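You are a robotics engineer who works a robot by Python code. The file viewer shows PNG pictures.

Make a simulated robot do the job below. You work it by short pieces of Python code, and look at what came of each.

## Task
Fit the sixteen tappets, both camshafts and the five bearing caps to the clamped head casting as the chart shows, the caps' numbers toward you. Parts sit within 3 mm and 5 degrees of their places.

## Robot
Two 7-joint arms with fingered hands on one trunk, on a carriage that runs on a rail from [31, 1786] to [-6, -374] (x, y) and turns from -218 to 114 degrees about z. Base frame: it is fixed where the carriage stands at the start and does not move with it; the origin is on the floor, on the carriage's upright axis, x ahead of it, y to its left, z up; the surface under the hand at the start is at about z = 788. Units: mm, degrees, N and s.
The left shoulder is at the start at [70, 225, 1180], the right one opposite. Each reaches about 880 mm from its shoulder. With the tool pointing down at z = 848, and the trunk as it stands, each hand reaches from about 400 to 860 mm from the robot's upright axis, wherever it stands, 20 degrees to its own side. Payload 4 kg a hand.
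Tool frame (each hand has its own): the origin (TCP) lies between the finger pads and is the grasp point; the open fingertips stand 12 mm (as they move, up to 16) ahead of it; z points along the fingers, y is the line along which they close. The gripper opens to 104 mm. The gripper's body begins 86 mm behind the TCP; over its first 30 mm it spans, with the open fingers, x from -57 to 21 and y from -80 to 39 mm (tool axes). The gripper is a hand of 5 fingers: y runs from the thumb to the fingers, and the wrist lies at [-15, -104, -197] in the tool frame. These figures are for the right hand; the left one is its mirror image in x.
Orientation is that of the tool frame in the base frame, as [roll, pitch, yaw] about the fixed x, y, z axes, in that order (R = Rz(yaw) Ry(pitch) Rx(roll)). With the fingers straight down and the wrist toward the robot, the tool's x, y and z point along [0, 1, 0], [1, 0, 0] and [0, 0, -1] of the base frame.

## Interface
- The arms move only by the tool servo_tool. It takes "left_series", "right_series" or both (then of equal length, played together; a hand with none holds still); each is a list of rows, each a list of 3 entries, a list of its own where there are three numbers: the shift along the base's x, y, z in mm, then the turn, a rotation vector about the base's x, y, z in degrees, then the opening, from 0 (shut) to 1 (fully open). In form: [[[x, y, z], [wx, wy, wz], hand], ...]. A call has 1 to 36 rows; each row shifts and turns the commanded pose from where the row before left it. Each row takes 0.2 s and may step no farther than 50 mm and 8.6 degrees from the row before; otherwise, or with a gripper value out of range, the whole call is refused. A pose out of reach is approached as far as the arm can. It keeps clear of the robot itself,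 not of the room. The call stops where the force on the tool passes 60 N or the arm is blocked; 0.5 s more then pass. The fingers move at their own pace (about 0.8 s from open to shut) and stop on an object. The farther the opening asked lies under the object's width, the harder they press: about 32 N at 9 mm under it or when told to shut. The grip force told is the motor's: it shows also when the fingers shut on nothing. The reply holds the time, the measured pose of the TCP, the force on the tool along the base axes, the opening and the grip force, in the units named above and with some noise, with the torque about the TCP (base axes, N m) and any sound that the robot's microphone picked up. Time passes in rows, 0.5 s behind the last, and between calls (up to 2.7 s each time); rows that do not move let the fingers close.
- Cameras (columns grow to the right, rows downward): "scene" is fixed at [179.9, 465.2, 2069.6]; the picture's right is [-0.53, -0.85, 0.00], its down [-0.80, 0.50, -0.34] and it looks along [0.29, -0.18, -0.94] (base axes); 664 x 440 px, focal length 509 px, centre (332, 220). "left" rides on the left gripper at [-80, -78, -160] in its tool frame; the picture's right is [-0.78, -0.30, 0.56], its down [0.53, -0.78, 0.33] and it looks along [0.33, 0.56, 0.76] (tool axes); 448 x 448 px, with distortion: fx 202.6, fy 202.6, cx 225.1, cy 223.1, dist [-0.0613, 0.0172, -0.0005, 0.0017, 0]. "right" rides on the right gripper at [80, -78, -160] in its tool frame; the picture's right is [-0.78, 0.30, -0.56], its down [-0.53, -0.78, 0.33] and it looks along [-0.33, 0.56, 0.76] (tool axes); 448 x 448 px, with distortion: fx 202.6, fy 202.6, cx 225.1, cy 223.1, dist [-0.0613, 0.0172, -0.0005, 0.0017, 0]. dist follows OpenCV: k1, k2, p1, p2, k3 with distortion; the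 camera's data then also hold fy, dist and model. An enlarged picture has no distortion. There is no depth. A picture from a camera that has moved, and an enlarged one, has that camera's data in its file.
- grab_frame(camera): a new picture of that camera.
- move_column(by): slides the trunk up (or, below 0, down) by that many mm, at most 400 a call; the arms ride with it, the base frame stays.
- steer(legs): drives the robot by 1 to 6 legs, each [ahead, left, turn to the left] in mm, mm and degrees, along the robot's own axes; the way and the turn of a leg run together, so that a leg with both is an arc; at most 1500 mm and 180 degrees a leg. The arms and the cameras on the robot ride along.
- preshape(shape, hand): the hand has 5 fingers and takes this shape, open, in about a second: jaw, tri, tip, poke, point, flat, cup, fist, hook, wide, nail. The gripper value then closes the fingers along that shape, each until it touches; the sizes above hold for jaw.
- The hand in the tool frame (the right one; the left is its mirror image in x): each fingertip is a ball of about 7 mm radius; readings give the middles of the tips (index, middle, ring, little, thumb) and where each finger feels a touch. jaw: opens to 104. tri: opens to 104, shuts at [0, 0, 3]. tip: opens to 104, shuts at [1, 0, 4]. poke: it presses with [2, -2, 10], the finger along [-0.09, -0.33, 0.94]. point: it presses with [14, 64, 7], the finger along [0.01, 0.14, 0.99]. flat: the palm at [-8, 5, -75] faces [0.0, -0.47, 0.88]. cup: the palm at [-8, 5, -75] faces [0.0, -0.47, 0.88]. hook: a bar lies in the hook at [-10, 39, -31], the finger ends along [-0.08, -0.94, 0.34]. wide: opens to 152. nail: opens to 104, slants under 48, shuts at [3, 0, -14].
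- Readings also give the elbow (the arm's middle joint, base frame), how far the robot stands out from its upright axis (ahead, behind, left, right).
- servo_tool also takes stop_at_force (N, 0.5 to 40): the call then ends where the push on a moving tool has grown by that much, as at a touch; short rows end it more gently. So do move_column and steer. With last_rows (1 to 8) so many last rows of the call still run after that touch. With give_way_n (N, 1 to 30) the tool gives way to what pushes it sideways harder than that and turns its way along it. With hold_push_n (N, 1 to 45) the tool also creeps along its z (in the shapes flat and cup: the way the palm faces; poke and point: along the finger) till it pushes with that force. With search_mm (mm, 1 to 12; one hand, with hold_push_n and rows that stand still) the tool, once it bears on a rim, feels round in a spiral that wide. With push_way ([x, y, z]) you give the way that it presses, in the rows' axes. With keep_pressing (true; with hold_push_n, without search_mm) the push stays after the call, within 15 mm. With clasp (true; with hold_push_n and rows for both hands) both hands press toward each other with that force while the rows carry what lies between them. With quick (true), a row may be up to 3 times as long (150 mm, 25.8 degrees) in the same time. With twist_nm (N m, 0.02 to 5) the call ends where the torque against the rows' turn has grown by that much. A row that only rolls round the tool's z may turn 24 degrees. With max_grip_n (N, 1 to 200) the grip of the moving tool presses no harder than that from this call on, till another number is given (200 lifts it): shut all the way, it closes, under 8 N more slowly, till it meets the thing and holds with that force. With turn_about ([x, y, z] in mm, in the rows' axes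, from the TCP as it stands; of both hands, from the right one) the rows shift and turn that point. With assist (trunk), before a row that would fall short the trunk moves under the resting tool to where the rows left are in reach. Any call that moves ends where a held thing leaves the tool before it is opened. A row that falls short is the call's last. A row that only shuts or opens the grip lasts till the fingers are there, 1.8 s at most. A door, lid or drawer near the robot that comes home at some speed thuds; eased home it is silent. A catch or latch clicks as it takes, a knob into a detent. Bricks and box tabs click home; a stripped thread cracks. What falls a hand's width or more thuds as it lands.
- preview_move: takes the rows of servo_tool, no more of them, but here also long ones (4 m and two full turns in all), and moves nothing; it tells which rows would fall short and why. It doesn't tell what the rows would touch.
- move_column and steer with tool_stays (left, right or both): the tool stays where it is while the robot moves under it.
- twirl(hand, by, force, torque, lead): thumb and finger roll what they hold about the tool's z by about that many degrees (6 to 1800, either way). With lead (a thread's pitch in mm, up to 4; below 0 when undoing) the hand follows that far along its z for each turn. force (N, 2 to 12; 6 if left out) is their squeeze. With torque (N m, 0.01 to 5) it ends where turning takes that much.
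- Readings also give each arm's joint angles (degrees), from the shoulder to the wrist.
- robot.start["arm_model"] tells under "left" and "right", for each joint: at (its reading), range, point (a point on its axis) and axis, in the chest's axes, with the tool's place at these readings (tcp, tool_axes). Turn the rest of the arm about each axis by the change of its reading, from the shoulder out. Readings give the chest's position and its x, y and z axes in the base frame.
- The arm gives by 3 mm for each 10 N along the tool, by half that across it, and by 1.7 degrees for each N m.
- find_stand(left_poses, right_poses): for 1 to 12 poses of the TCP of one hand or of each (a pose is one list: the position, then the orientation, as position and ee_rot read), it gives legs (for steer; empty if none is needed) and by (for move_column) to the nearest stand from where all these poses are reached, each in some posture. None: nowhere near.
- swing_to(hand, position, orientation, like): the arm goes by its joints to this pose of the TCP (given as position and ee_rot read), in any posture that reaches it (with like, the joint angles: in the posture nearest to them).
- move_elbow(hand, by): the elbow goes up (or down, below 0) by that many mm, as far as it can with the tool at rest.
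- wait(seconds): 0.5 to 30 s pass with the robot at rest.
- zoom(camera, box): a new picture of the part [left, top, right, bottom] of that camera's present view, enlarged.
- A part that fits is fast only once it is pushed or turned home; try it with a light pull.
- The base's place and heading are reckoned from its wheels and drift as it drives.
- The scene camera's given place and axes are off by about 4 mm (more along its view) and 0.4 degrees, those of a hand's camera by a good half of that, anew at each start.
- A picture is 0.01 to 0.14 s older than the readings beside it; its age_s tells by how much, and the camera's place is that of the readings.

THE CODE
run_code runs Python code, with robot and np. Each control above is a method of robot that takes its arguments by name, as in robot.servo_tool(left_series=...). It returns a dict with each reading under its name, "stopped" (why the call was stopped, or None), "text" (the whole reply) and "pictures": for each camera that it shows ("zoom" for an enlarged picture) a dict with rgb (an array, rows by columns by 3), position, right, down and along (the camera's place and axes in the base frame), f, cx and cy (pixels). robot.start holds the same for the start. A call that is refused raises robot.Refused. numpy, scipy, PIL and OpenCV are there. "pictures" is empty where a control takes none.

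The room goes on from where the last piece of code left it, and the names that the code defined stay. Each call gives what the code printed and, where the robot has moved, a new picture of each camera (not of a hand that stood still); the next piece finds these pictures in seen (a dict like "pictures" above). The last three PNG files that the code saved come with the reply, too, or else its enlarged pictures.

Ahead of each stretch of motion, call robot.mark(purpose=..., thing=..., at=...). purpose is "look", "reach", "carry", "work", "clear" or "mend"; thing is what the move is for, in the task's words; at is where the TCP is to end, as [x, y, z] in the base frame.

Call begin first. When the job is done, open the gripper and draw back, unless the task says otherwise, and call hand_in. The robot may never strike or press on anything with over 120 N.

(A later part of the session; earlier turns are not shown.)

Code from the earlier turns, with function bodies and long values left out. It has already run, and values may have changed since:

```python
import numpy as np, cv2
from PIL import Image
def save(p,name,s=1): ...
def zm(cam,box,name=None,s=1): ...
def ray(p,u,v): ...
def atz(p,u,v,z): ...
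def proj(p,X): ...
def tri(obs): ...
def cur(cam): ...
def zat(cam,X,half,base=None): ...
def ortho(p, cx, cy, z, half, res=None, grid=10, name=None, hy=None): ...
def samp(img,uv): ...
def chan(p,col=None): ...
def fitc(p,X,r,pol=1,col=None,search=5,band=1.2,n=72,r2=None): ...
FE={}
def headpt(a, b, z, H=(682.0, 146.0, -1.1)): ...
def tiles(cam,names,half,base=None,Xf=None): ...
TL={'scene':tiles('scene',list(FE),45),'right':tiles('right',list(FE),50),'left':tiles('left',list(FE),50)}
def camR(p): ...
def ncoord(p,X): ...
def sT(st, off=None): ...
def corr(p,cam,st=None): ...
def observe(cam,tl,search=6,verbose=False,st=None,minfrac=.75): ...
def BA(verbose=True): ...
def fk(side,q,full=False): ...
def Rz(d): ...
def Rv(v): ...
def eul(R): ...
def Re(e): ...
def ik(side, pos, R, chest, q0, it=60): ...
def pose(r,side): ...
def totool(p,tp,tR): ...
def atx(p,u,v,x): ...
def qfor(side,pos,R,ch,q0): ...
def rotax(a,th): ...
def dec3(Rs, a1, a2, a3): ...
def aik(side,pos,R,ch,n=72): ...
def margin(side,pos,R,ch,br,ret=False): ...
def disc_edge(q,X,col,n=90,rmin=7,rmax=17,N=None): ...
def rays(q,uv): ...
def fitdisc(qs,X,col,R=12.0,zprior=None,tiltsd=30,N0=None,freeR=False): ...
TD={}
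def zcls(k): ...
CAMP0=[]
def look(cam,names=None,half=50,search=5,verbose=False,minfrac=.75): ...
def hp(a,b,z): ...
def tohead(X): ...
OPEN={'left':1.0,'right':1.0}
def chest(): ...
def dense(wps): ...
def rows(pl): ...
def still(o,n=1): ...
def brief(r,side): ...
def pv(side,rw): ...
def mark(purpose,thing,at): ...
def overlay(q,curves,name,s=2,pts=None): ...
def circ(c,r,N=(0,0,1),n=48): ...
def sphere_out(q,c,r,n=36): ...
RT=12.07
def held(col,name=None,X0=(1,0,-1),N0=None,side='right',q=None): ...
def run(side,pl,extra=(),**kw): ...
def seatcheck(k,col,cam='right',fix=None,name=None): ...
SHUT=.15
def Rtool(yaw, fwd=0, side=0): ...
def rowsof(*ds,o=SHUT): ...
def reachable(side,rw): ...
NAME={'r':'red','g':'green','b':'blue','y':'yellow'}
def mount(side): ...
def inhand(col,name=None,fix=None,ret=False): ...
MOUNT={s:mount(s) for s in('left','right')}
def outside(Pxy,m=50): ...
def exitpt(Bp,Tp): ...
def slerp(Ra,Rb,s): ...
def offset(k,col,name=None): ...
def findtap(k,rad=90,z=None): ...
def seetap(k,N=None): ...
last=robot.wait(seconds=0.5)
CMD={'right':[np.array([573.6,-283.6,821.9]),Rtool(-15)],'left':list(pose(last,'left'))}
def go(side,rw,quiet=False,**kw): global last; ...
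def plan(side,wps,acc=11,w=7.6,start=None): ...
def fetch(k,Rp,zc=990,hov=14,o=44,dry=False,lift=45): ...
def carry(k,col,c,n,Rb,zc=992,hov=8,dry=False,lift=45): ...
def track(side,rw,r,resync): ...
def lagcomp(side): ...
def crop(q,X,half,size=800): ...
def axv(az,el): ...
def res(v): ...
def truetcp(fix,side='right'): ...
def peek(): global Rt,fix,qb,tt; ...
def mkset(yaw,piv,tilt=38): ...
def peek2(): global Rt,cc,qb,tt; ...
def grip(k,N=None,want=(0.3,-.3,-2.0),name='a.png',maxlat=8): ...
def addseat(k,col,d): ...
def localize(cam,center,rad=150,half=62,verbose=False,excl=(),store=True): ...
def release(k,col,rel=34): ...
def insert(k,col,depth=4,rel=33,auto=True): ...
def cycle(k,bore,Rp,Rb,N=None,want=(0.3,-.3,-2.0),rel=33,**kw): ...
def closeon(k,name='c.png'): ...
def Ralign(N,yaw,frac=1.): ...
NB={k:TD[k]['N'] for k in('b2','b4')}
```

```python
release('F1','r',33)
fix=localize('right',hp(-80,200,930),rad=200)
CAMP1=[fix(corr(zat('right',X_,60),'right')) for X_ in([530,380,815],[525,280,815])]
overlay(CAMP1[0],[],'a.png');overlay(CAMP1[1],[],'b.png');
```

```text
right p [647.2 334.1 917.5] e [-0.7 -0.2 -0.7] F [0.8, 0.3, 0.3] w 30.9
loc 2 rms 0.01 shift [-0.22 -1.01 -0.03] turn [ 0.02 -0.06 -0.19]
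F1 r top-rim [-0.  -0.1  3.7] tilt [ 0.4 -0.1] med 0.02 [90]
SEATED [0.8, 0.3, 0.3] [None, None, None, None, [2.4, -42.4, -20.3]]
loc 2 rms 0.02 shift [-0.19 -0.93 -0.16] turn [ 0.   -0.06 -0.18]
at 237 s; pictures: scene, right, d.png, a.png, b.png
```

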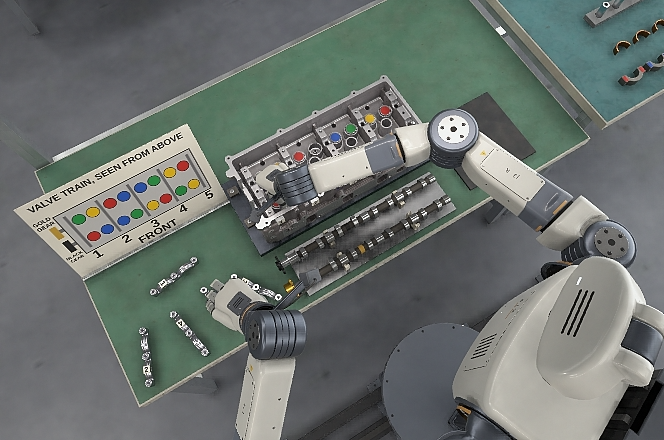

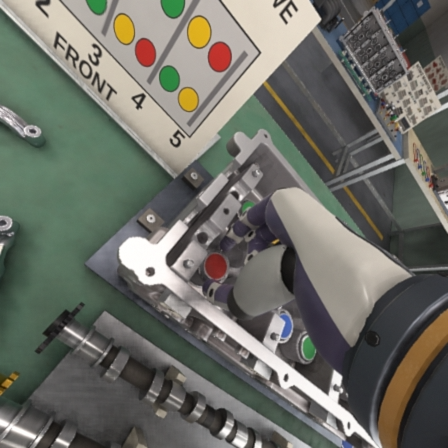

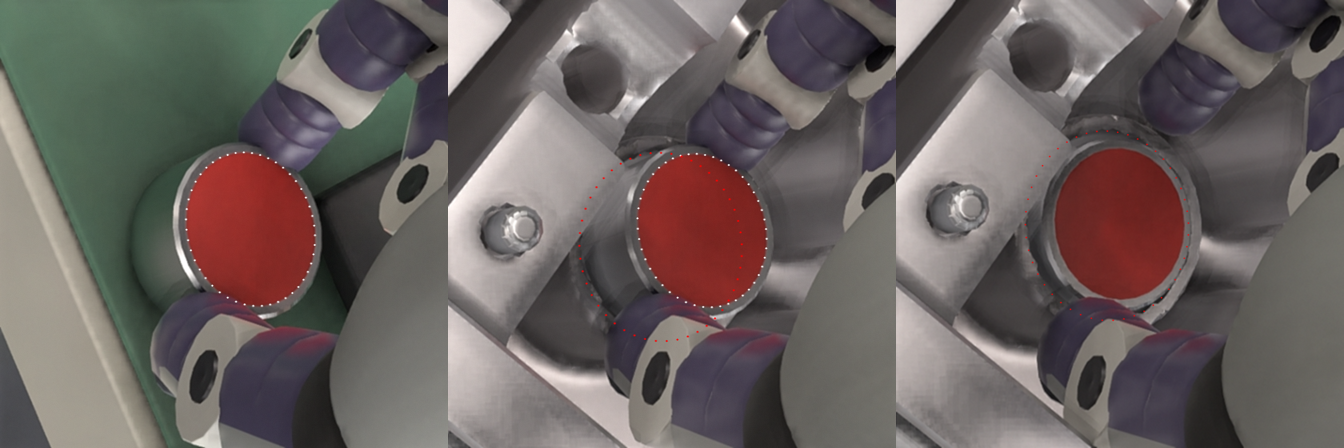

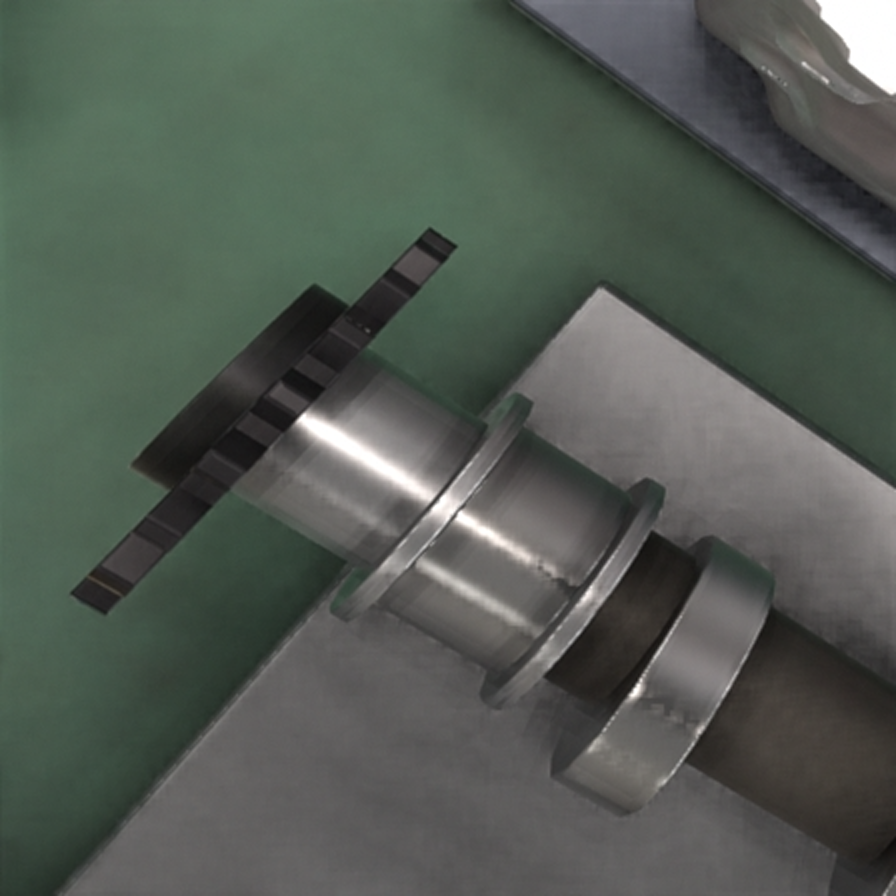

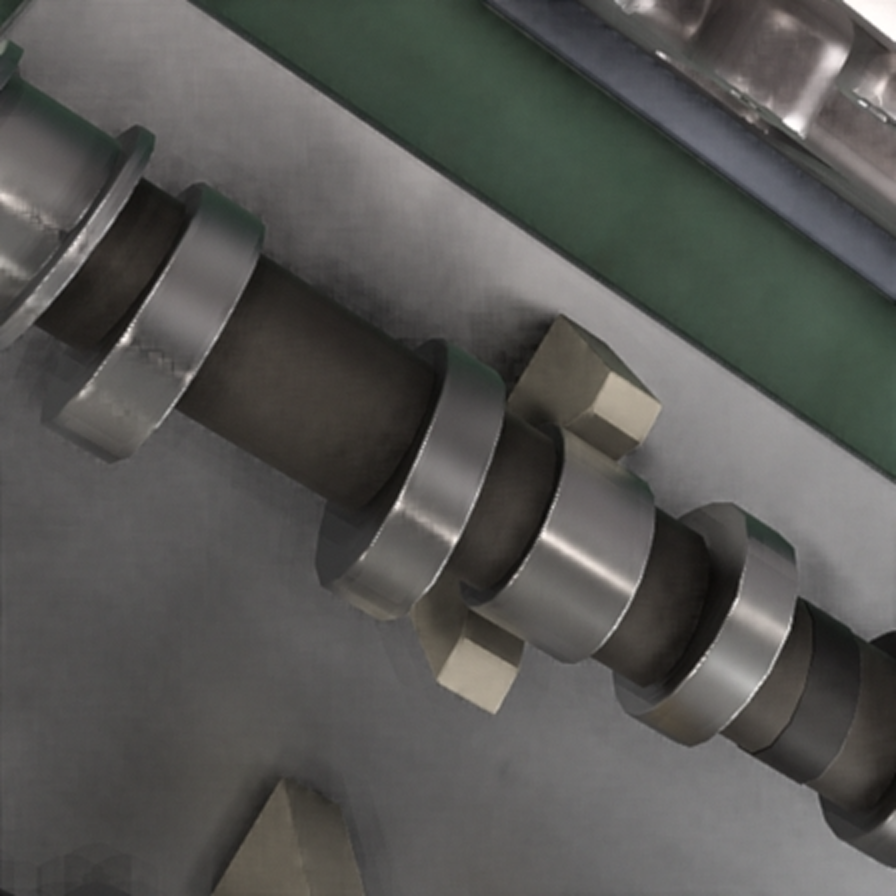

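```python
def chain(pts,n=4):
    o=[]
    for (a,ra),(b,rb) in zip(pts[:-1],pts[1:]):
        for t in np.linspace(0,1,n): o.append(np.r_[np.array(a)*(1-t)+np.array(b)*t,ra*(1-t)+rb*t])
    return o
def handsph(side,o=44,shape='tip'):
    h=o/2+7; s=(o-25)/19
    S={'index':chain([((.5,h,3.5),7),((2,26+9*s,-13.5),8),((4,33+7*s,-36),9),((9,22,-75),13)]),
       'thumb':chain([((0,-h,2.5),7),((0,-31-10*s,-20.5),8.5),((0,-40-3*s,-49),12),((3,-28,-85),18)]),
       'palm':chain([((9,20,-80),14),((4,-30,-120),20)])+chain([((-42,12,-85),14),((-36,-30,-120),20)])+chain([((-15,20,-82),15),((-15,-30,-120),22)]),
       'wrist':chain([((-15,-48,-123),38),((-15,-104,-197),58)]),
       'cam':chain([((84,-85,-169),23),((20,-90,-190),12)])}
    if shape=='tip': S['curl']=sum([chain([((x,20,-78),10),((x,28-dy,-35-dz),9),((x,0-dy/3,-34-dz),8.5)]) for x,dy,dz in((-9,0,0),(-26,3,6),(-42,12,15))],[])
    S={k:np.array(v) for k,v in S.items()}
    if side=='left':
        for v in S.values(): v[:,0]*=-1
    return S
def sdbox(Q,lo,hi):
    lo=np.array(lo,float);hi=np.array(hi,float); d=np.maximum(lo-Q,Q-hi); return np.linalg.norm(np.maximum(d,0),axis=1)+np.minimum(d.max(1),0)
def env_out(X):
    Q=tohead(X); return {'head':sdbox(Q,[-97,-231,783],[112,243,944.5]),'boss':sdbox(Q,[-75,-238,800],[80,-225,925]),'tag':sdbox(Q,[-101,-212,915],[-88,-185,942]),'plate':sdbox(Q,[-103,-266,783],[122,270,803]),
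       'cams':sdbox(X,[400,-70,783],[545,420,835]),'table':X[:,2]-782.7,'mat':sdbox(X,[442,-378,780],[670,-149,790.6])}
def clear(side,poses,o=44,env=env_out,shape='tip',top=4):
    S=handsph(side,o,shape); best={}
    for i,(p,R) in enumerate(poses):
        for k,v in S.items():
            for e,d in env(v[:,:3]@R.T+p).items():
                m=(d-v[:,3]).min()
                if m<best.get((k,e),(1e9,))[0]: best[(k,e)]=(m,i)
    return [(k,round(float(v[0]),1),v[1]) for k,v in sorted(best.items(),key=lambda t:t[1][0])[:top]]
X=FE['b2']['X']
for yw in(-30,-20,-10,0):
  for fr in(1,.75):
    R=Ralign(NB['b2'],yw,fr); print(yw,fr,clear('right',[(X-R@[.3,-.6,-1.8],R)],o=38,top=5))
X=FE['b4']['X']
for yw in(60,70,78):
    R=Ralign(NB['b4'],yw); print('b4',yw,clear('right',[(X-R@[.3,-.6,-1.8],R)],o=38,top=4))
```

```text
-30 1 [(('palm', 'head'), -12.2, 0), (('palm', 'boss'), -3.1, 0), (('thumb', 'head'), 0.7, 0), (('thumb', 'table'), 2.0, 0), (('thumb', 'plate'), 2.9, 0)]
-30 0.75 [(('palm', 'head'), -4.9, 0), (('palm', 'boss'), 2.1, 0), (('thumb', 'plate'), 2.3, 0), (('index', 'mat'), 3.2, 0), (('thumb', 'table'), 3.3, 0)]
-20 1 [(('palm', 'head'), -9.9, 0), (('palm', 'boss'), -3.0, 0), (('thumb', 'table'), 3.4, 0), (('index', 'mat'), 3.7, 0), (('index', 'boss'), 4.3, 0)]
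-20 0.75 [(('palm', 'head'), -2.9, 0), (('palm', 'boss'), 1.7, 0), (('index', 'mat'), 2.6, 0), (('thumb', 'table'), 4.3, 0), (('thumb', 'plate'), 6.5, 0)]
-10 1 [(('palm', 'head'), -7.6, 0), (('palm', 'boss'), -2.7, 0), (('index', 'boss'), 0.4, 0), (('index', 'mat'), 4.3, 0), (('thumb', 'table'), 4.9, 0)]
-10 0.75 [(('palm', 'head'), -0.7, 0), (('palm', 'boss'), 1.5, 0), (('index', 'mat'), 3.8, 0), (('thumb', 'table'), 5.5, 0), (('index', 'boss'), 6.8, 0)]
0 1 [(('palm', 'boss'), -6.1, 0), (('palm', 'head'), -5.4, 0), (('index', 'boss'), -3.3, 0), (('index', 'head'), 3.7, 0), (('thumb', 'mat'), 5.3, 0)]
0 0.75 [(('palm', 'boss'), 0.6, 0), (('palm', 'head'), 1.7, 0), (('index', 'boss'), 3.0, 0), (('thumb', 'mat'), 5.8, 0), (('index', 'mat'), 6.6, 0)]
b4 60 [(('thumb', 'table'), 2.6, 0), (('index', 'mat'), 4.1, 0), (('index', 'table'), 11.9, 0), (('thumb', 'mat'), 17.9, 0)]
b4 70 [(('index', 'mat'), 3.5, 0), (('thumb', 'table'), 4.4, 0), (('index', 'table'), 10.1, 0), (('thumb', 'mat'), 14.5, 0)]
b4 78 [(('index', 'mat'), 4.2, 0), (('thumb', 'table'), 5.8, 0), (('index', 'table'), 8.6, 0), (('thumb', 'mat'), 11.8, 0)]
at 237 s; pictures: none, as the robot has not moved
```

```python
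X=FE['b2']['X']; N=NB['b2']
def wantfor(R,N,dep=4.9): return np.array([.3,-.6,3.1])+dep*(R.T@N)
for yw in(0,6):
  for sd in(6,9,12):
    R=Rtool(yw,0,sd); print(yw,sd,np.degrees((R.T@N)[:2]),clear('right',[(X-R@wantfor(R,N),R)],o=42,top=4))
Rp=Rtool(4,0,8); G=X-Rp@wantfor(Rp,N); Hh=G+[0,-2,17]; c0,Rc=CMD['right']
pl=plan('right',[dict(p=c0-Rc[:,2]*78,R=Rc,b=35),dict(p=[Hh[0],-165,992],R=Rp,o=42/104,b=45),dict(p=Hh+[0,-12,50],R=Rp,b=30),dict(p=Hh,v=16)])
print(clear('right',list(zip(pl['P'],pl['R'].as_matrix()))[4:],o=42),reachable('right',rows(pl))); print(pl['P'][-9:])
```

```text
0 6 [15.3 -2.8] [(('index', 'mat'), 5.8, 0), (('thumb', 'mat'), 5.9, 0), (('index', 'table'), 6.7, 0), (('thumb', 'table'), 7.7, 0)]
0 9 [12.4 -2.8] [(('index', 'mat'), 5.7, 0), (('thumb', 'mat'), 6.0, 0), (('index', 'table'), 6.7, 0), (('thumb', 'table'), 7.7, 0)]
0 12 [ 9.4 -2.8] [(('palm', 'boss'), 5.6, 0), (('index', 'mat'), 5.7, 0), (('thumb', 'mat'), 6.0, 0), (('index', 'table'), 6.7, 0)]
6 6 [15.5 -0.6] [(('thumb', 'mat'), 3.6, 0), (('index', 'plate'), 5.7, 0), (('index', 'table'), 6.7, 0), (('thumb', 'table'), 7.7, 0)]
6 9 [12.6 -0.6] [(('thumb', 'mat'), 3.6, 0), (('index', 'plate'), 5.1, 0), (('index', 'table'), 6.7, 0), (('thumb', 'table'), 7.7, 0)]
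6 12 [ 9.6 -0.6] [(('thumb', 'mat'), 3.7, 0), (('index', 'plate'), 4.6, 0), (('palm', 'boss'), 4.8, 0), (('index', 'boss'), 6.6, 0)]
[(('palm', 'boss'), 13.0, 18), (('index', 'plate'), 14.0, 18), (('index', 'boss'), 14.5, 18), (('thumb', 'mat'), 17.9, 18)] True
[[ 590.2 -142.7  988.2]
 [ 587.2 -160.5  951.2]
 [ 587.2 -156.7  914. ]
 [ 587.2 -153.7  887. ]
 [ 587.2 -151.1  869.6]
 [ 587.2 -148.3  854.5]
 [ 587.2 -145.   839.4]
 [ 587.2 -141.5  824.7]
 [ 587.2 -139.6  816.9]]
at 237 s; pictures: scene
```

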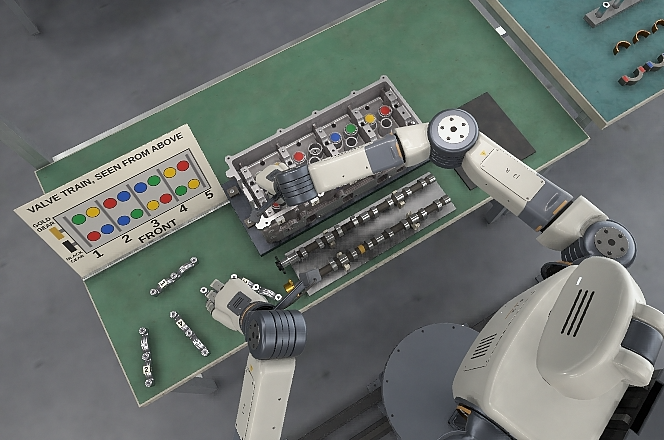

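```python
Rp=Rtool(3,0,9); G=X-Rp@wantfor(Rp,N); Hh=G+[0,-2,17]
pl=plan('right',[dict(p=c0-Rc[:,2]*78,R=Rc,b=35),dict(p=[Hh[0],-168,992],R=Rp,o=42/104,b=45),dict(p=Hh+[0,-14,50],R=Rp,b=30),dict(p=Hh,v=16)])
assert reachable('right',rows(pl))
mark('reach','blue tappet',Hh); run('right',pl); assert not last['stopped']
def inhand(col,name=None,fix=None,ret=False):
    tp,tR=pose(last,'right'); q=corr(robot.zoom(camera='right',box=[178,225,253,300])['pictures']['zoom'],'right')
    if fix: q=fix(q)
    Rt=camR(q)@MOUNT['right'][1].T; tp=q['position']-Rt@MOUNT['right'][0]
    d=fitdisc([q],tp+Rt@[1,-1,-2],col,R=RT,N0=Rt@NH,tiltsd=200); d=fitdisc([q],d['c'],col,R=RT,N0=d['N'],tiltsd=200)
    c=Rt.T@(d['c']-tp); n=Rt.T@d['N']; print('in hand',c,'tilt',np.degrees(n[:2]),'med %.2f'%d['med'])
    if name: overlay(q,[(circ(d['c'],RT,d['N']),(255,255,255))]+([(circ(ret,15.35),(255,0,0))] if ret is not False else []),name,s=1.5)
    return (c,n) if ret is False else (d['c'],d['N'])
NH=Rp.T@N
c,n=grip('b2',N=N,want=wantfor(Rp,N),name='c.png')
```

```text
right t 241.5 p [ 586.8 -141.   818.4] yaw 3.0 zax [  0.3  -8.9 -56.6] F [0.2, -0.1, 0.1] T [0.01, 0.01, 0.0] w 40.9 g 0.1 stop None
   q [79.2, 80.4, -110.1, 116.7, -149.7, 57.0, -103.3] el [324.0, -366.9, 1160.0] tips [0.3, 28.5, 3.4] [-0.1, -29.3, 2.4] {}
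   > right joints allow a turn about the tool's z of: [310.0, -40.0]
   err [-0.3 -1.4  1.5] [ 0.1  0.2 -0. ] 22 rows
see b2 c [ 8.4 -1.  14.6] world-map [-0.6  2.1  0.8] tilt [ 0.3 21.8] med 0.02 [90] move [ -0.6   4.4 -17.1]
Traceback (most recent call last):
  File "code82", line 14, in <module>
    c,n=grip('b2',N=N,want=wantfor(Rp,N),name='c.png')
        ~~~~^^^^^^^^^^^^^^^^^^^^^^^^^^^^^^^^^^^^^^^^^^
  File "code63", line 3, in grip
    assert d['med']<.1 and np.hypot(*c[:2])<maxlat
           ^^^^^^^^^^^^^^^^^^^^^^^^^^^^^^^^^^^^^^^
AssertionError
at 242 s; pictures: scene, right, 1049_zoom.png
```

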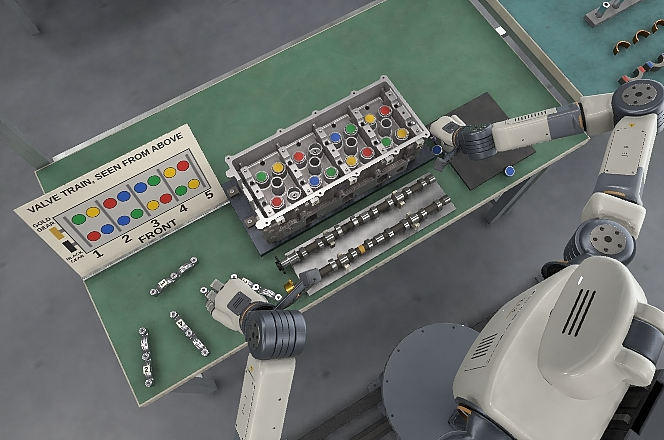

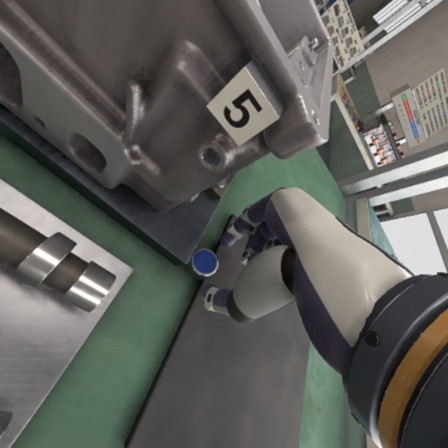

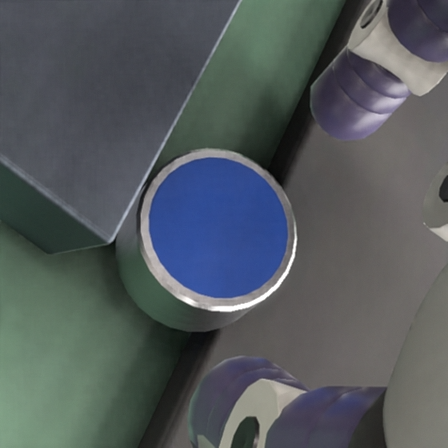

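```python
N=np.r_[np.tan(np.radians([.3,21.8])),1]; N/=np.linalg.norm(N); NH=Rp.T@N
c,n=grip('b2',N=N,want=wantfor(Rp,N),name='c.png',maxlat=12)
```

```text
see b2 c [ 8.4 -1.  14.6] world-map [-0.6  2.1  0.8] tilt [ 0.3 21.8] med 0.02 [90] move [ -0.8   4.4 -17.1]
right p [ 585.4 -138.8  799.8] e [-0.5 -1.7 -0.4] F [-0.2, -0.1, 0.0] w 35.9
  before closing [ 1.9 -0.  -2.3]
right t 243.9 p [ 585.5 -138.6  800.1] yaw 2.9 zax [  0.5  -9.  -56.6] F [0.6, 0.2, -0.4] T [-0.01, 0.02, 0.0] w 21.4 g 8.9 stop None
   q [77.0, 78.6, -110.7, 115.5, -152.4, 56.3, -100.2] el [334.6, -362.3, 1157.3] tips [1.0, 17.6, 3.7] [0.6, -20.0, 3.0] {'right_touch': [[1.4, 12.0, 4.2], None, None, None, [0.4, -14.8, 2.6]]}
   > right joints allow a turn about the tool's z of: [310.0, -40.0]
in hand [ 2.7 -2.  -2.2] tilt [11.8  1.7] med 0.02
Traceback (most recent call last):
  File "code83", line 2, in <module>
    c,n=grip('b2',N=N,want=wantfor(Rp,N),name='c.png',maxlat=12)
        ~~~~^^^^^^^^^^^^^^^^^^^^^^^^^^^^^^^^^^^^^^^^^^^^^^^^^^^^
  File "code63", line 10, in grip
    GONE.add(k); c,n=inhand(k[0],name); assert 22<r['right_grip_width']<29
                                               ^^^^^^^^^^^^^^^^^^^^^^^^^^^
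AssertionError
at 244 s; pictures: scene, right, c.png
```

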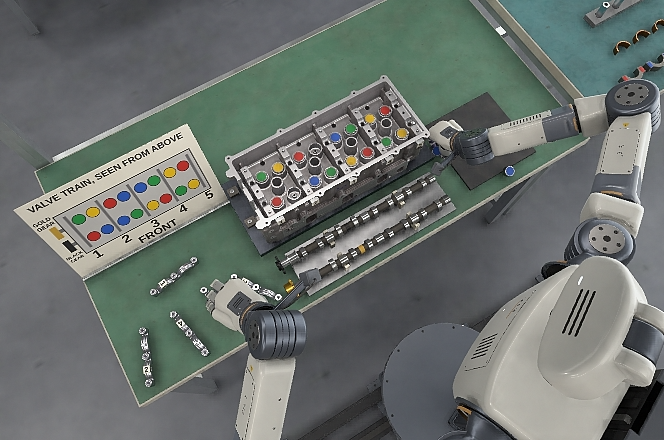

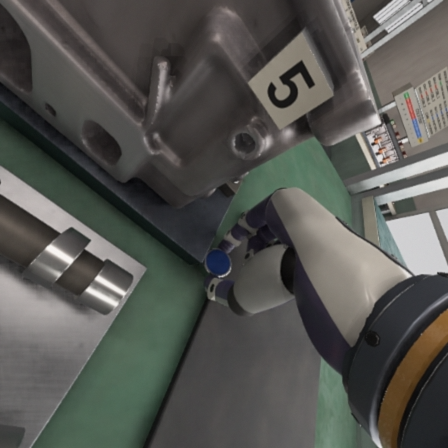

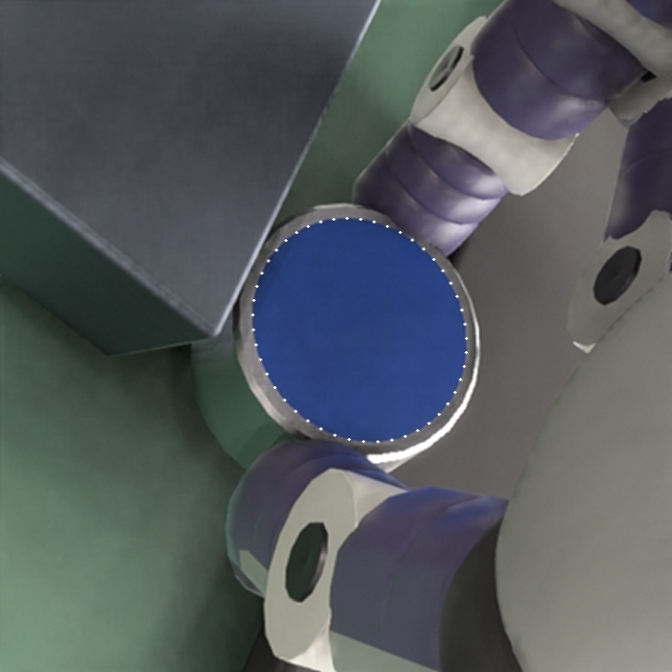

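```python
c,n=inhand('b','c.png'); T=np.array(last['right_fingertips'])[[0,4]]; print(-(T-c)@n)
Rb=Rtool(-8,6,-np.degrees(n[0])); print(np.degrees((Rb@n)[:2]))
B=FE['F2']['X']; c0,Rc=CMD['right']; H=B+[0,0,9]-Rb@(c-16*n); A=H+[6,0,1000-H[2]]
pl=plan('right',[dict(p=c0+[0,-10,50],R=Rc,b=30,v=30),dict(p=[c0[0],-160,996],R=slerp(Rc,Rb,.3),b=45),dict(p=A,R=Rb,b=30),dict(p=H,v=17)])
print(clear('right',list(zip(pl['P'],pl['R'].as_matrix()))[:-5],o=25)); assert reachable('right',rows(pl))
mark('carry','blue tappet',H); run('right',pl); assert not last['stopped']
insert('F2','b')
```

```text
in hand [ 2.7 -2.  -2.2] tilt [11.8  1.7] med 0.02
[5.6 6.1]
[ 7.7 -1. ]
[(('thumb', 'mat'), 5.2, 0), (('index', 'mat'), 6.7, 0), (('index', 'table'), 7.0, 0), (('index', 'plate'), 7.5, 0)]
right t 248.7 p [646.5 281.6 929.5] yaw -9.1 zax [ -4.7  12.4 -55.7] F [0.7, 0.5, -0.4] T [0.01, 0.04, 0.0] w 24.0 g 9.1 stop None
   q [88.8, 21.7, -97.1, 82.0, -121.9, 73.1, -80.4] el [484.6, -71.4, 1172.5] tips [-0.5, 17.5, 3.9] [0.5, -20.5, 3.1] {'right_touch': [[1.1, 12.1, 3.9], None, None, None, [1.7, -14.5, 3.0]]}
   > right joints allow a turn about the tool's z of: [80.0, -60.0]
   err [-0.3  0.  -0.9] [0.1 0.5 0.2] 21 rows
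loc 6 rms 0.05 shift [ 0.07 -1.16 -0.71] turn [0.01 0.02 0.05]
in hand [ 3.4 -1.9 -2.8] tilt [11.7  2.5] med 0.02
bottom - bore [ 0.5 -0.2  8.7] tilt [ 8.7 -1.3]
right p [645.8 282.9 923.1] e [-0.2  0.7 -0.8] F [-0.1, 0.0, -1.0] w 24.0
loc 6 rms 0.06 shift [ 0.14 -0.8  -0.33] turn [ 0.1  -0.02 -0.  ]
in hand [ 3.2 -2.1 -2.8] tilt [11.8  2.1] med 0.02
bottom - bore [-0.   1.   3.3] tilt [ 8.4 -1. ]
right t 250.9 p [646.3 280.6 918.7] yaw -9.1 zax [ -4.5  12.5 -55.7] F [-0.2, 0.8, 3.8] T [0.0, -0.08, 0.01] w 24.0 g 8.7 stop None
   q [87.8, 21.5, -97.6, 81.7, -122.9, 72.2, -79.9] el [483.5, -68.4, 1165.9] tips [-0.5, 17.5, 3.9] [0.5, -20.5, 3.1] {'right_touch': [[0.0, 14.5, 5.6], None, None, None, [1.6, -15.3, 3.1]]}
   > right joints allow a turn about the tool's z of: [80.0, -60.0]
loc 6 rms 0.06 shift [-1.34 -1.23  0.7 ] turn [0.04 0.08 0.03]
in hand [ 3.3 -2.2 -2.8] tilt [11.6  1.9] med 0.02
bottom - bore [ 0.1  0.  -2.1] tilt [ 8.  -1.2]
NOT IN
at 251 s; pictures: scene, right, c.png, a.png
```

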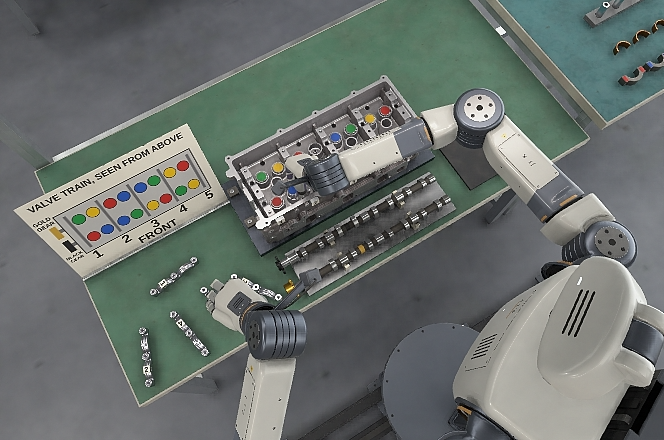

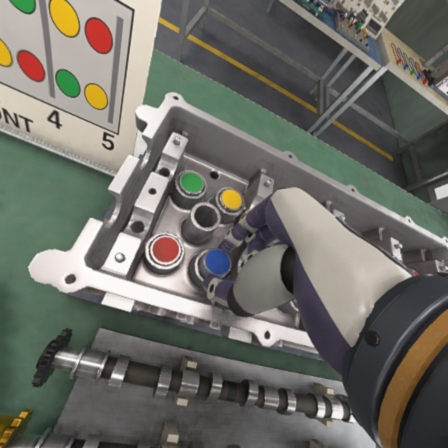

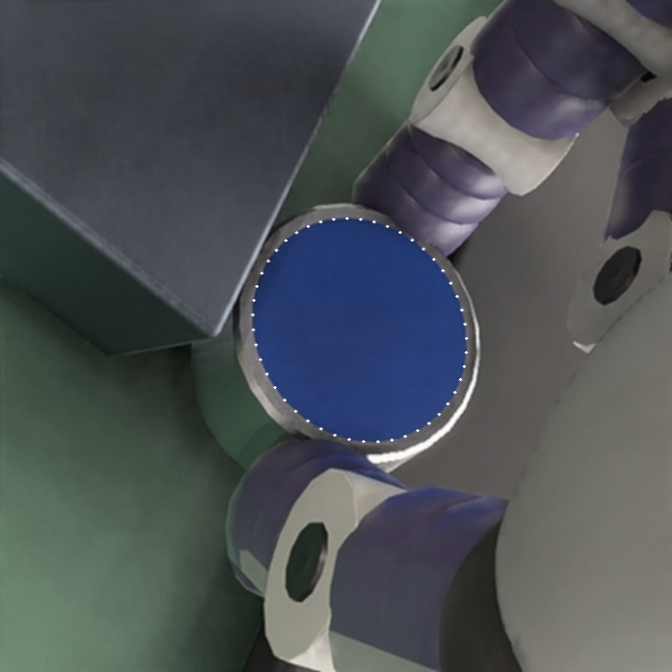

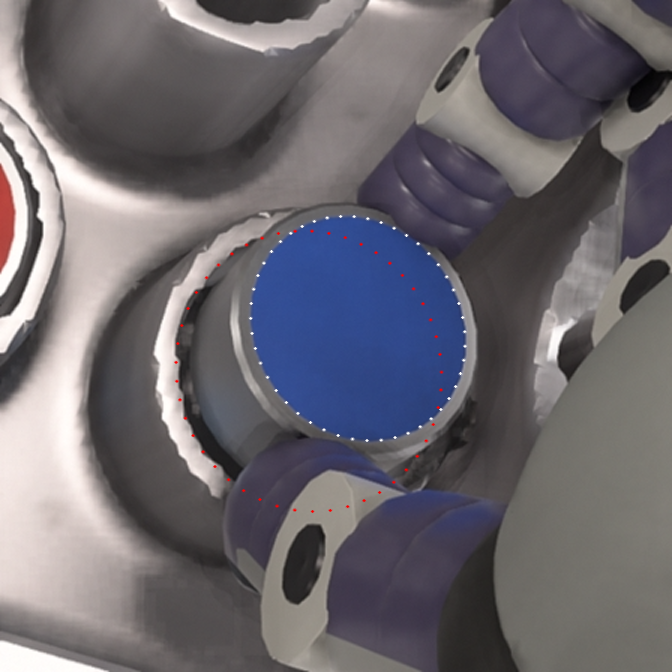

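```python
assert release('F2','b',33)
X=FE['b4']['X']; N=NB['b4']; Rp=Ralign(N,72); NH=np.array([0,0,-1.])
c0,Rc=CMD['right']; G=X-Rp@wantfor(Rp,N); Hh=G+N*16
pl=plan('right',[dict(p=c0+[6,-6,78],R=Rc,b=35),dict(p=[520,-60,992],R=slerp(Rc,Rp,.4),o=43/104,b=70),dict(p=Hh+N*50,R=Rp,b=30),dict(p=Hh,v=16)])
print(len(pl['P']),clear('right',list(zip(pl['P'],pl['R'].as_matrix()))[4:],o=42),reachable('right',rows(pl)))
print(G+Rp@[84,-85,-169],G+Rp@[-15,-104,-197])
```

```text
right p [646.6 281.  915.4] e [ 0.2  0.2 -2. ] F [1.2, 0.2, 0.5] w 31.2
loc 6 rms 0.06 shift [-0.57  0.03 -0.54] turn [ 0.1  -0.    0.01]
F2 b top-rim [ 0.4 -0.5  2.7] tilt [-0.5 -0.5] med 0.02 [90]
SEATED [1.2, 0.2, 0.5] [None, None, None, None, [-0.5, -42.3, -21.9]]
24 [(('thumb', 'table'), 19.0, 19), (('index', 'mat'), 19.4, 19), (('index', 'table'), 24.5, 19), (('thumb', 'mat'), 26.1, 19)] True
[ 260.1 -320.7  908.7] [ 328.1 -368.7  972.1]
at 252 s; pictures: scene, right, d.png
```

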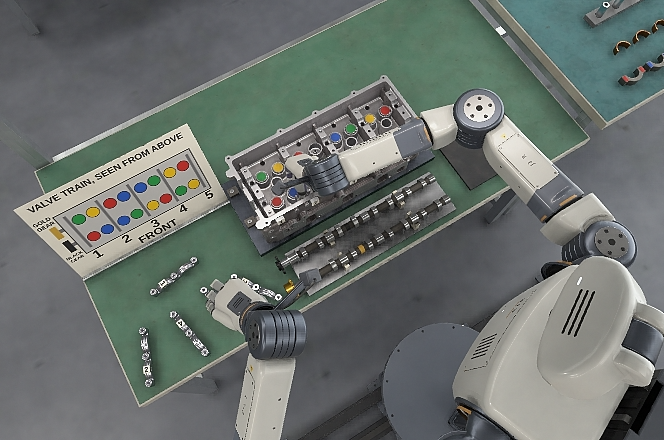

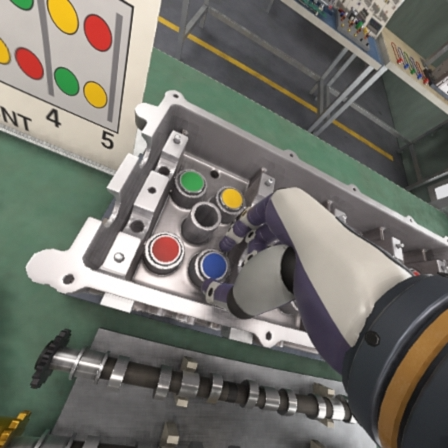

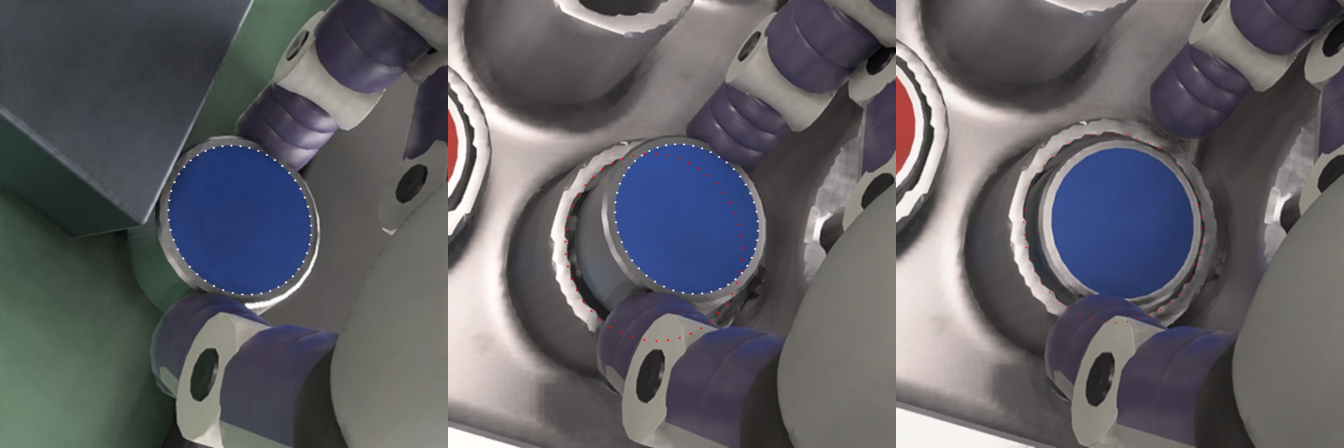

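```python
mark('reach','blue tappet',Hh); run('right',pl); assert not last['stopped']
def grip(k,N=None,want=(0.3,-.3,-2.0),name='a.png',maxlat=8):
    c,Rt,d=seetap(k,N); dl=Rt@(c-np.array(want)); print('see',k,'c',c,'world-map',d['c']-FE[k]['X'],'tilt',d['tilt'],'med %.2f'%d['med'],d['n'],'move',dl)
    assert d['med']<.1 and np.hypot(*c[:2])<maxlat
    dl=dl+lagcomp('right'); ax=Rt[:,2]; a=dl@ax; lat=dl-a*ax; o=OPEN['right']
    mark('reach',NAME[k[0]]+' tappet',CMD['right'][0]+dl)
    go('right',rowsof(lat*.6+ax*a*.3,lat*.4+ax*a*.4,ax*a*.3,o=o-6/104),quiet=True)
    c,Rt,d=seetap(k,N); e=c-np.array(want); print('  before closing',c); rw=[]
    if abs(e[0])>1.5 or e[2]>.9 or e[2]<-2: rw=rowsof(Rt@e,o=OPEN['right'])
    r=go('right',rw+still(SHUT),max_grip_n=9)
    return closeon(k,name)
c,n=grip('b4',N=N,want=(.3,-.6,-1.8),name='c.png')
```

```text
right t 257.8 p [ 420.  -265.1  812.6] yaw 70.2 zax [ 24.2  -0.9 -51.9] F [-0.1, 0.1, 0.5] T [0.02, 0.01, 0.03] w 42.6 g 0.1 stop None
   q [52.7, 115.4, -110.9, 114.9, -158.9, -23.0, -173.6] el [148.5, -413.4, 1255.3] tips [1.1, 28.6, 3.5] [0.5, -29.2, 2.8] {}
   > right joints allow a turn about the tool's z of: [50.0, 0.0]
   err [-1.1  2.4 -1.7] [-0.  -0.  -0.2] 23 rows
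see b4 c [-0.7 -2.1 12.8] world-map [-0.6 -0.4  1. ] tilt [-24.5   1.2] med 0.02 [90] move [  6.6  -2.  -13. ]
right p [ 427.8 -270.   799.7] e [ 0.3 -1.2 -0.4] F [0.9, 0.6, -0.2] w 37.8
  before closing [ 0.3  0.3 -2.8]
right t 260.2 p [ 427.8 -270.2  799.7] yaw 70.2 zax [ 24.3  -0.9 -51.9] F [-0.7, -0.9, 0.3] T [-0.02, 0.0, 0.01] w 22.0 g 8.5 stop None
   q [55.9, 113.2, -114.0, 112.3, -159.3, -23.0, -173.6] el [160.9, -415.3, 1241.2] tips [1.1, 18.0, 4.4] [-0.3, -20.4, 2.8] {'right_touch': [[0.7, 13.4, 4.0], None, None, None, [-0.5, -14.1, 3.4]]}
   > right joints allow a turn about the tool's z of: [60.0, 0.0]
in hand [ 0.5 -1.8 -2.8] tilt [-2.2  0.4] med 0.02
  balls below top [7.1 5.7] side 0.14254639256165036
at 260 s; pictures: scene, right, c.png
```

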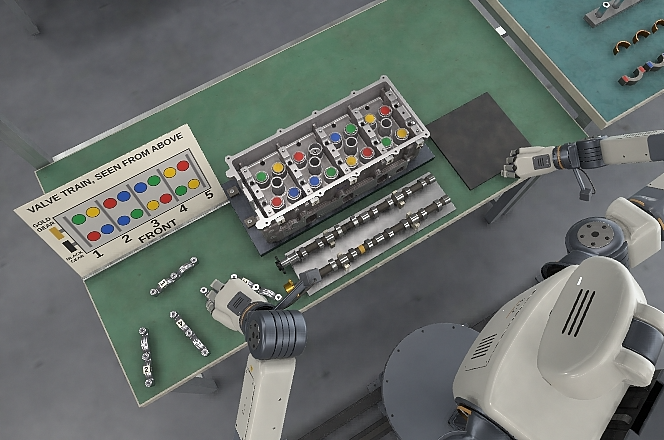

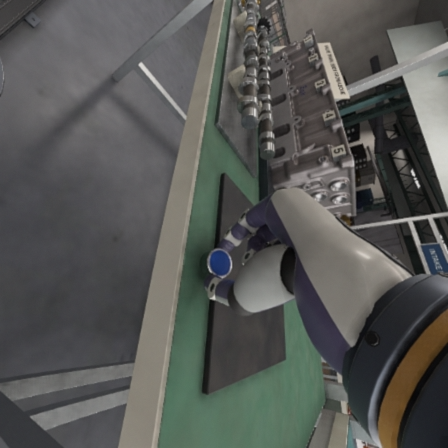

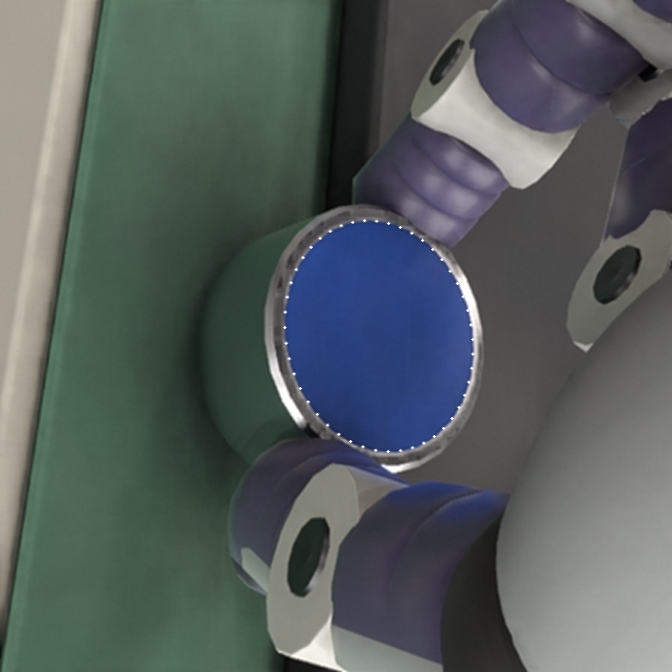

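```python
CAMS=[corr(zat('scene',[490,y,815],37),'scene') for y in(-10,120,250,370)]
Rb=Rtool(5,0,2); B=FE['B4']['X']; c0,Rc=CMD['right']; H=B+[0,0,8]-Rb@(c-16*n); A=H+[0,0,998-H[2]]
pl=plan('right',[dict(p=c0+N*50,R=Rc,b=30,v=30),dict(p=[535,-90,994],R=slerp(Rc,Rb,.6),b=70),dict(p=A,R=Rb,b=30),dict(p=H,v=17)])
print(len(pl['P']),clear('right',list(zip(pl['P'],pl['R'].as_matrix()))[2:-5],o=25)); assert reachable('right',rows(pl))
mark('carry','blue tappet',H); run('right',pl); assert not last['stopped']
insert('B4','b',rel=34)
```

```text
22 [(('thumb', 'table'), 36.8, 0), (('index', 'mat'), 37.6, 0), (('index', 'head'), 38.2, 7), (('index', 'tag'), 39.3, 7)]
right t 264.9 p [722.8 176.9 927.9] yaw 4.9 zax [  0.2  -1.9 -57.3] F [-0.5, 0.2, -1.0] T [0.02, -0.01, -0.01] w 21.7 g 9.1 stop None
   q [65.2, 26.4, -58.5, 78.9, -148.1, 84.2, -124.9] el [460.5, -115.6, 1060.8] tips [1.1, 18.0, 4.4] [0.2, -19.5, 2.9] {'right_touch': [[1.7, 14.1, 4.2], None, None, None, [-0.4, -13.5, 3.3]]}
   > right joints allow a turn about the tool's z of: [80.0, -40.0]
   err [ 0.6  1.9 -1.8] [ 0.1  0.  -0.1] 21 rows
loc 12 rms 0.05 shift [-0.16 -0.68  0.63] turn [-0.01  0.08 -0.06]
in hand [ 0.5 -1.5 -2.9] tilt [-2.2  0.1] med 0.02
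bottom - bore [1.4 2.  8.1] tilt [ 0.1 -0.3]
right p [721.  174.9 921.3] e [-0.   0.5 -0.4] F [-0.5, 1.0, 0.6] w 21.7
loc 12 rms 0.05 shift [-0.12 -1.42 -0.42] turn [ 0.09  0.1  -0.09]
in hand [ 0.5 -1.5 -2.8] tilt [-2.3  0.2] med 0.02
bottom - bore [-1.2 -1.2  1.1] tilt [ 0.3 -0.5]
right t 266.8 p [722.1 175.9 916.7] yaw 4.9 zax [  0.3  -1.8 -57.3] F [0.8, -0.5, -0.7] T [0.0, -0.02, 0.02] w 21.7 g 9.0 stop None
   q [64.1, 26.8, -59.0, 79.0, -148.6, 83.1, -124.3] el [458.9, -114.6, 1054.9] tips [1.1, 18.0, 4.4] [0.2, -19.5, 2.9] {'right_touch': [[1.4, 13.9, 3.6], None, None, None, [-0.1, -13.9, 3.3]]}
   > right joints allow a turn about the tool's z of: [80.0, -40.0]
loc 12 rms 0.06 shift [-0.77 -1.92 -0.8 ] turn [ 0.09  0.13 -0.18]
in hand [ 0.5 -1.6 -2.8] tilt [-2.3  0.2] med 0.02
bottom - bore [-0.1  0.2 -3.4] tilt [ 0.2 -0.4]
right p [722.1 175.9 916.9] e [0.  0.  0.1] F [0.2, 0.0, -0.9] w 33.3
loc 11 rms 0.05 shift [-0.74 -1.96 -1.09] turn [ 0.09  0.13 -0.17]
B4 b top-rim [0.  0.2 3.6] tilt [ 0.2 -0.2] med 0.02 [90]
SEATED [0.2, 0.0, -0.9] None
at 268 s; pictures: scene, right, d.png
```

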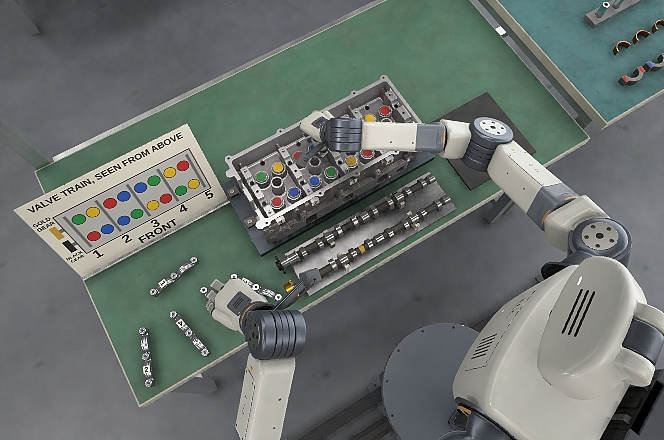

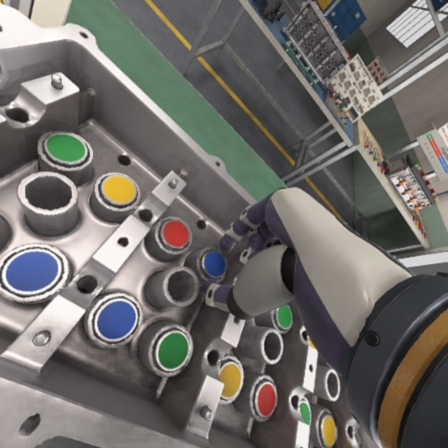

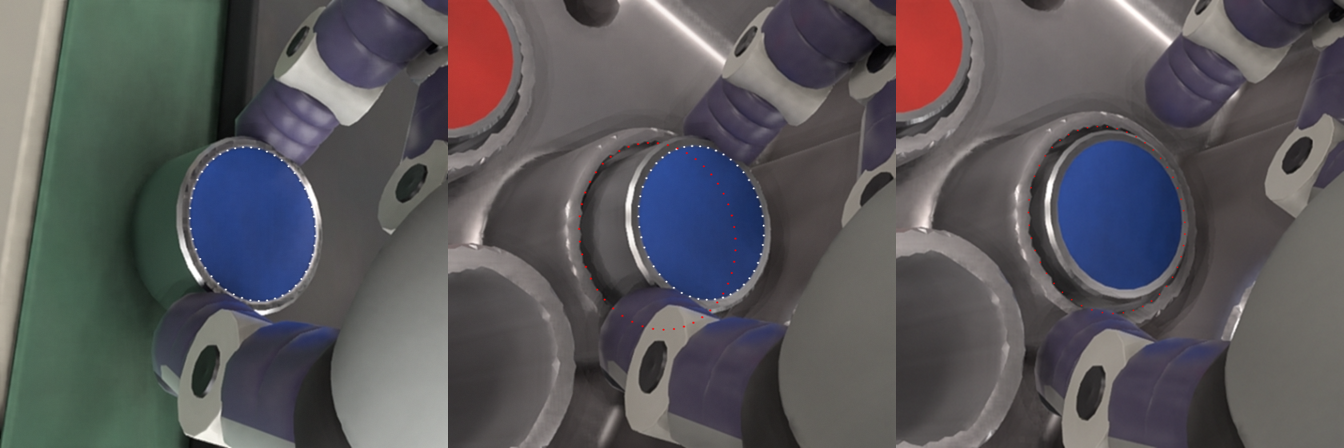

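```python
def mosaic(qs,cx,cy,z,half,hy,res,grid=10,name=None):
    out=None; best=None
    n=int(2*half*res); m=int(2*hy*res)
    xs=cx+half-(np.arange(n)+.5)/res; ys=cy+hy-(np.arange(m)+.5)/res; Xg,Yg=np.meshgrid(xs,ys,indexing='ij'); G_=np.stack([Xg.ravel(),Yg.ravel(),np.full(Xg.size,z)],1)
    for q in qs:
        im=ortho(q,cx,cy,z,half,res=res,grid=grid,hy=hy); uv=proj(q,G_).reshape(n,m,2); H_,W_=q['rgb'].shape[:2]
        w=np.minimum(np.minimum(uv[...,0],W_-uv[...,0]),np.minimum(uv[...,1],H_-uv[...,1]))
        if out is None: out,best=im,w
        else: mk=w>best; out[mk]=im[mk]; best=np.maximum(best,w)
    if name: Image.fromarray(out).save(name)
    return out
L0=[corr(p,c,0) for c,p in CAMP0 if c=='left']; R0c=[corr(p,c,0) for c,p in CAMP0 if c=='right']
zc=812
a=mosaic(L0,480,175,zc,75,270,2.6,20); b=mosaic(CAMS,480,175,zc,75,270,2.6,20); c_=mosaic(CAMP1+R0c,480,175,zc,75,270,2.6,20)
Image.fromarray(np.vstack([a,b,c_])).save('a.png')
```

```text
at 268 s; pictures: a.png
```

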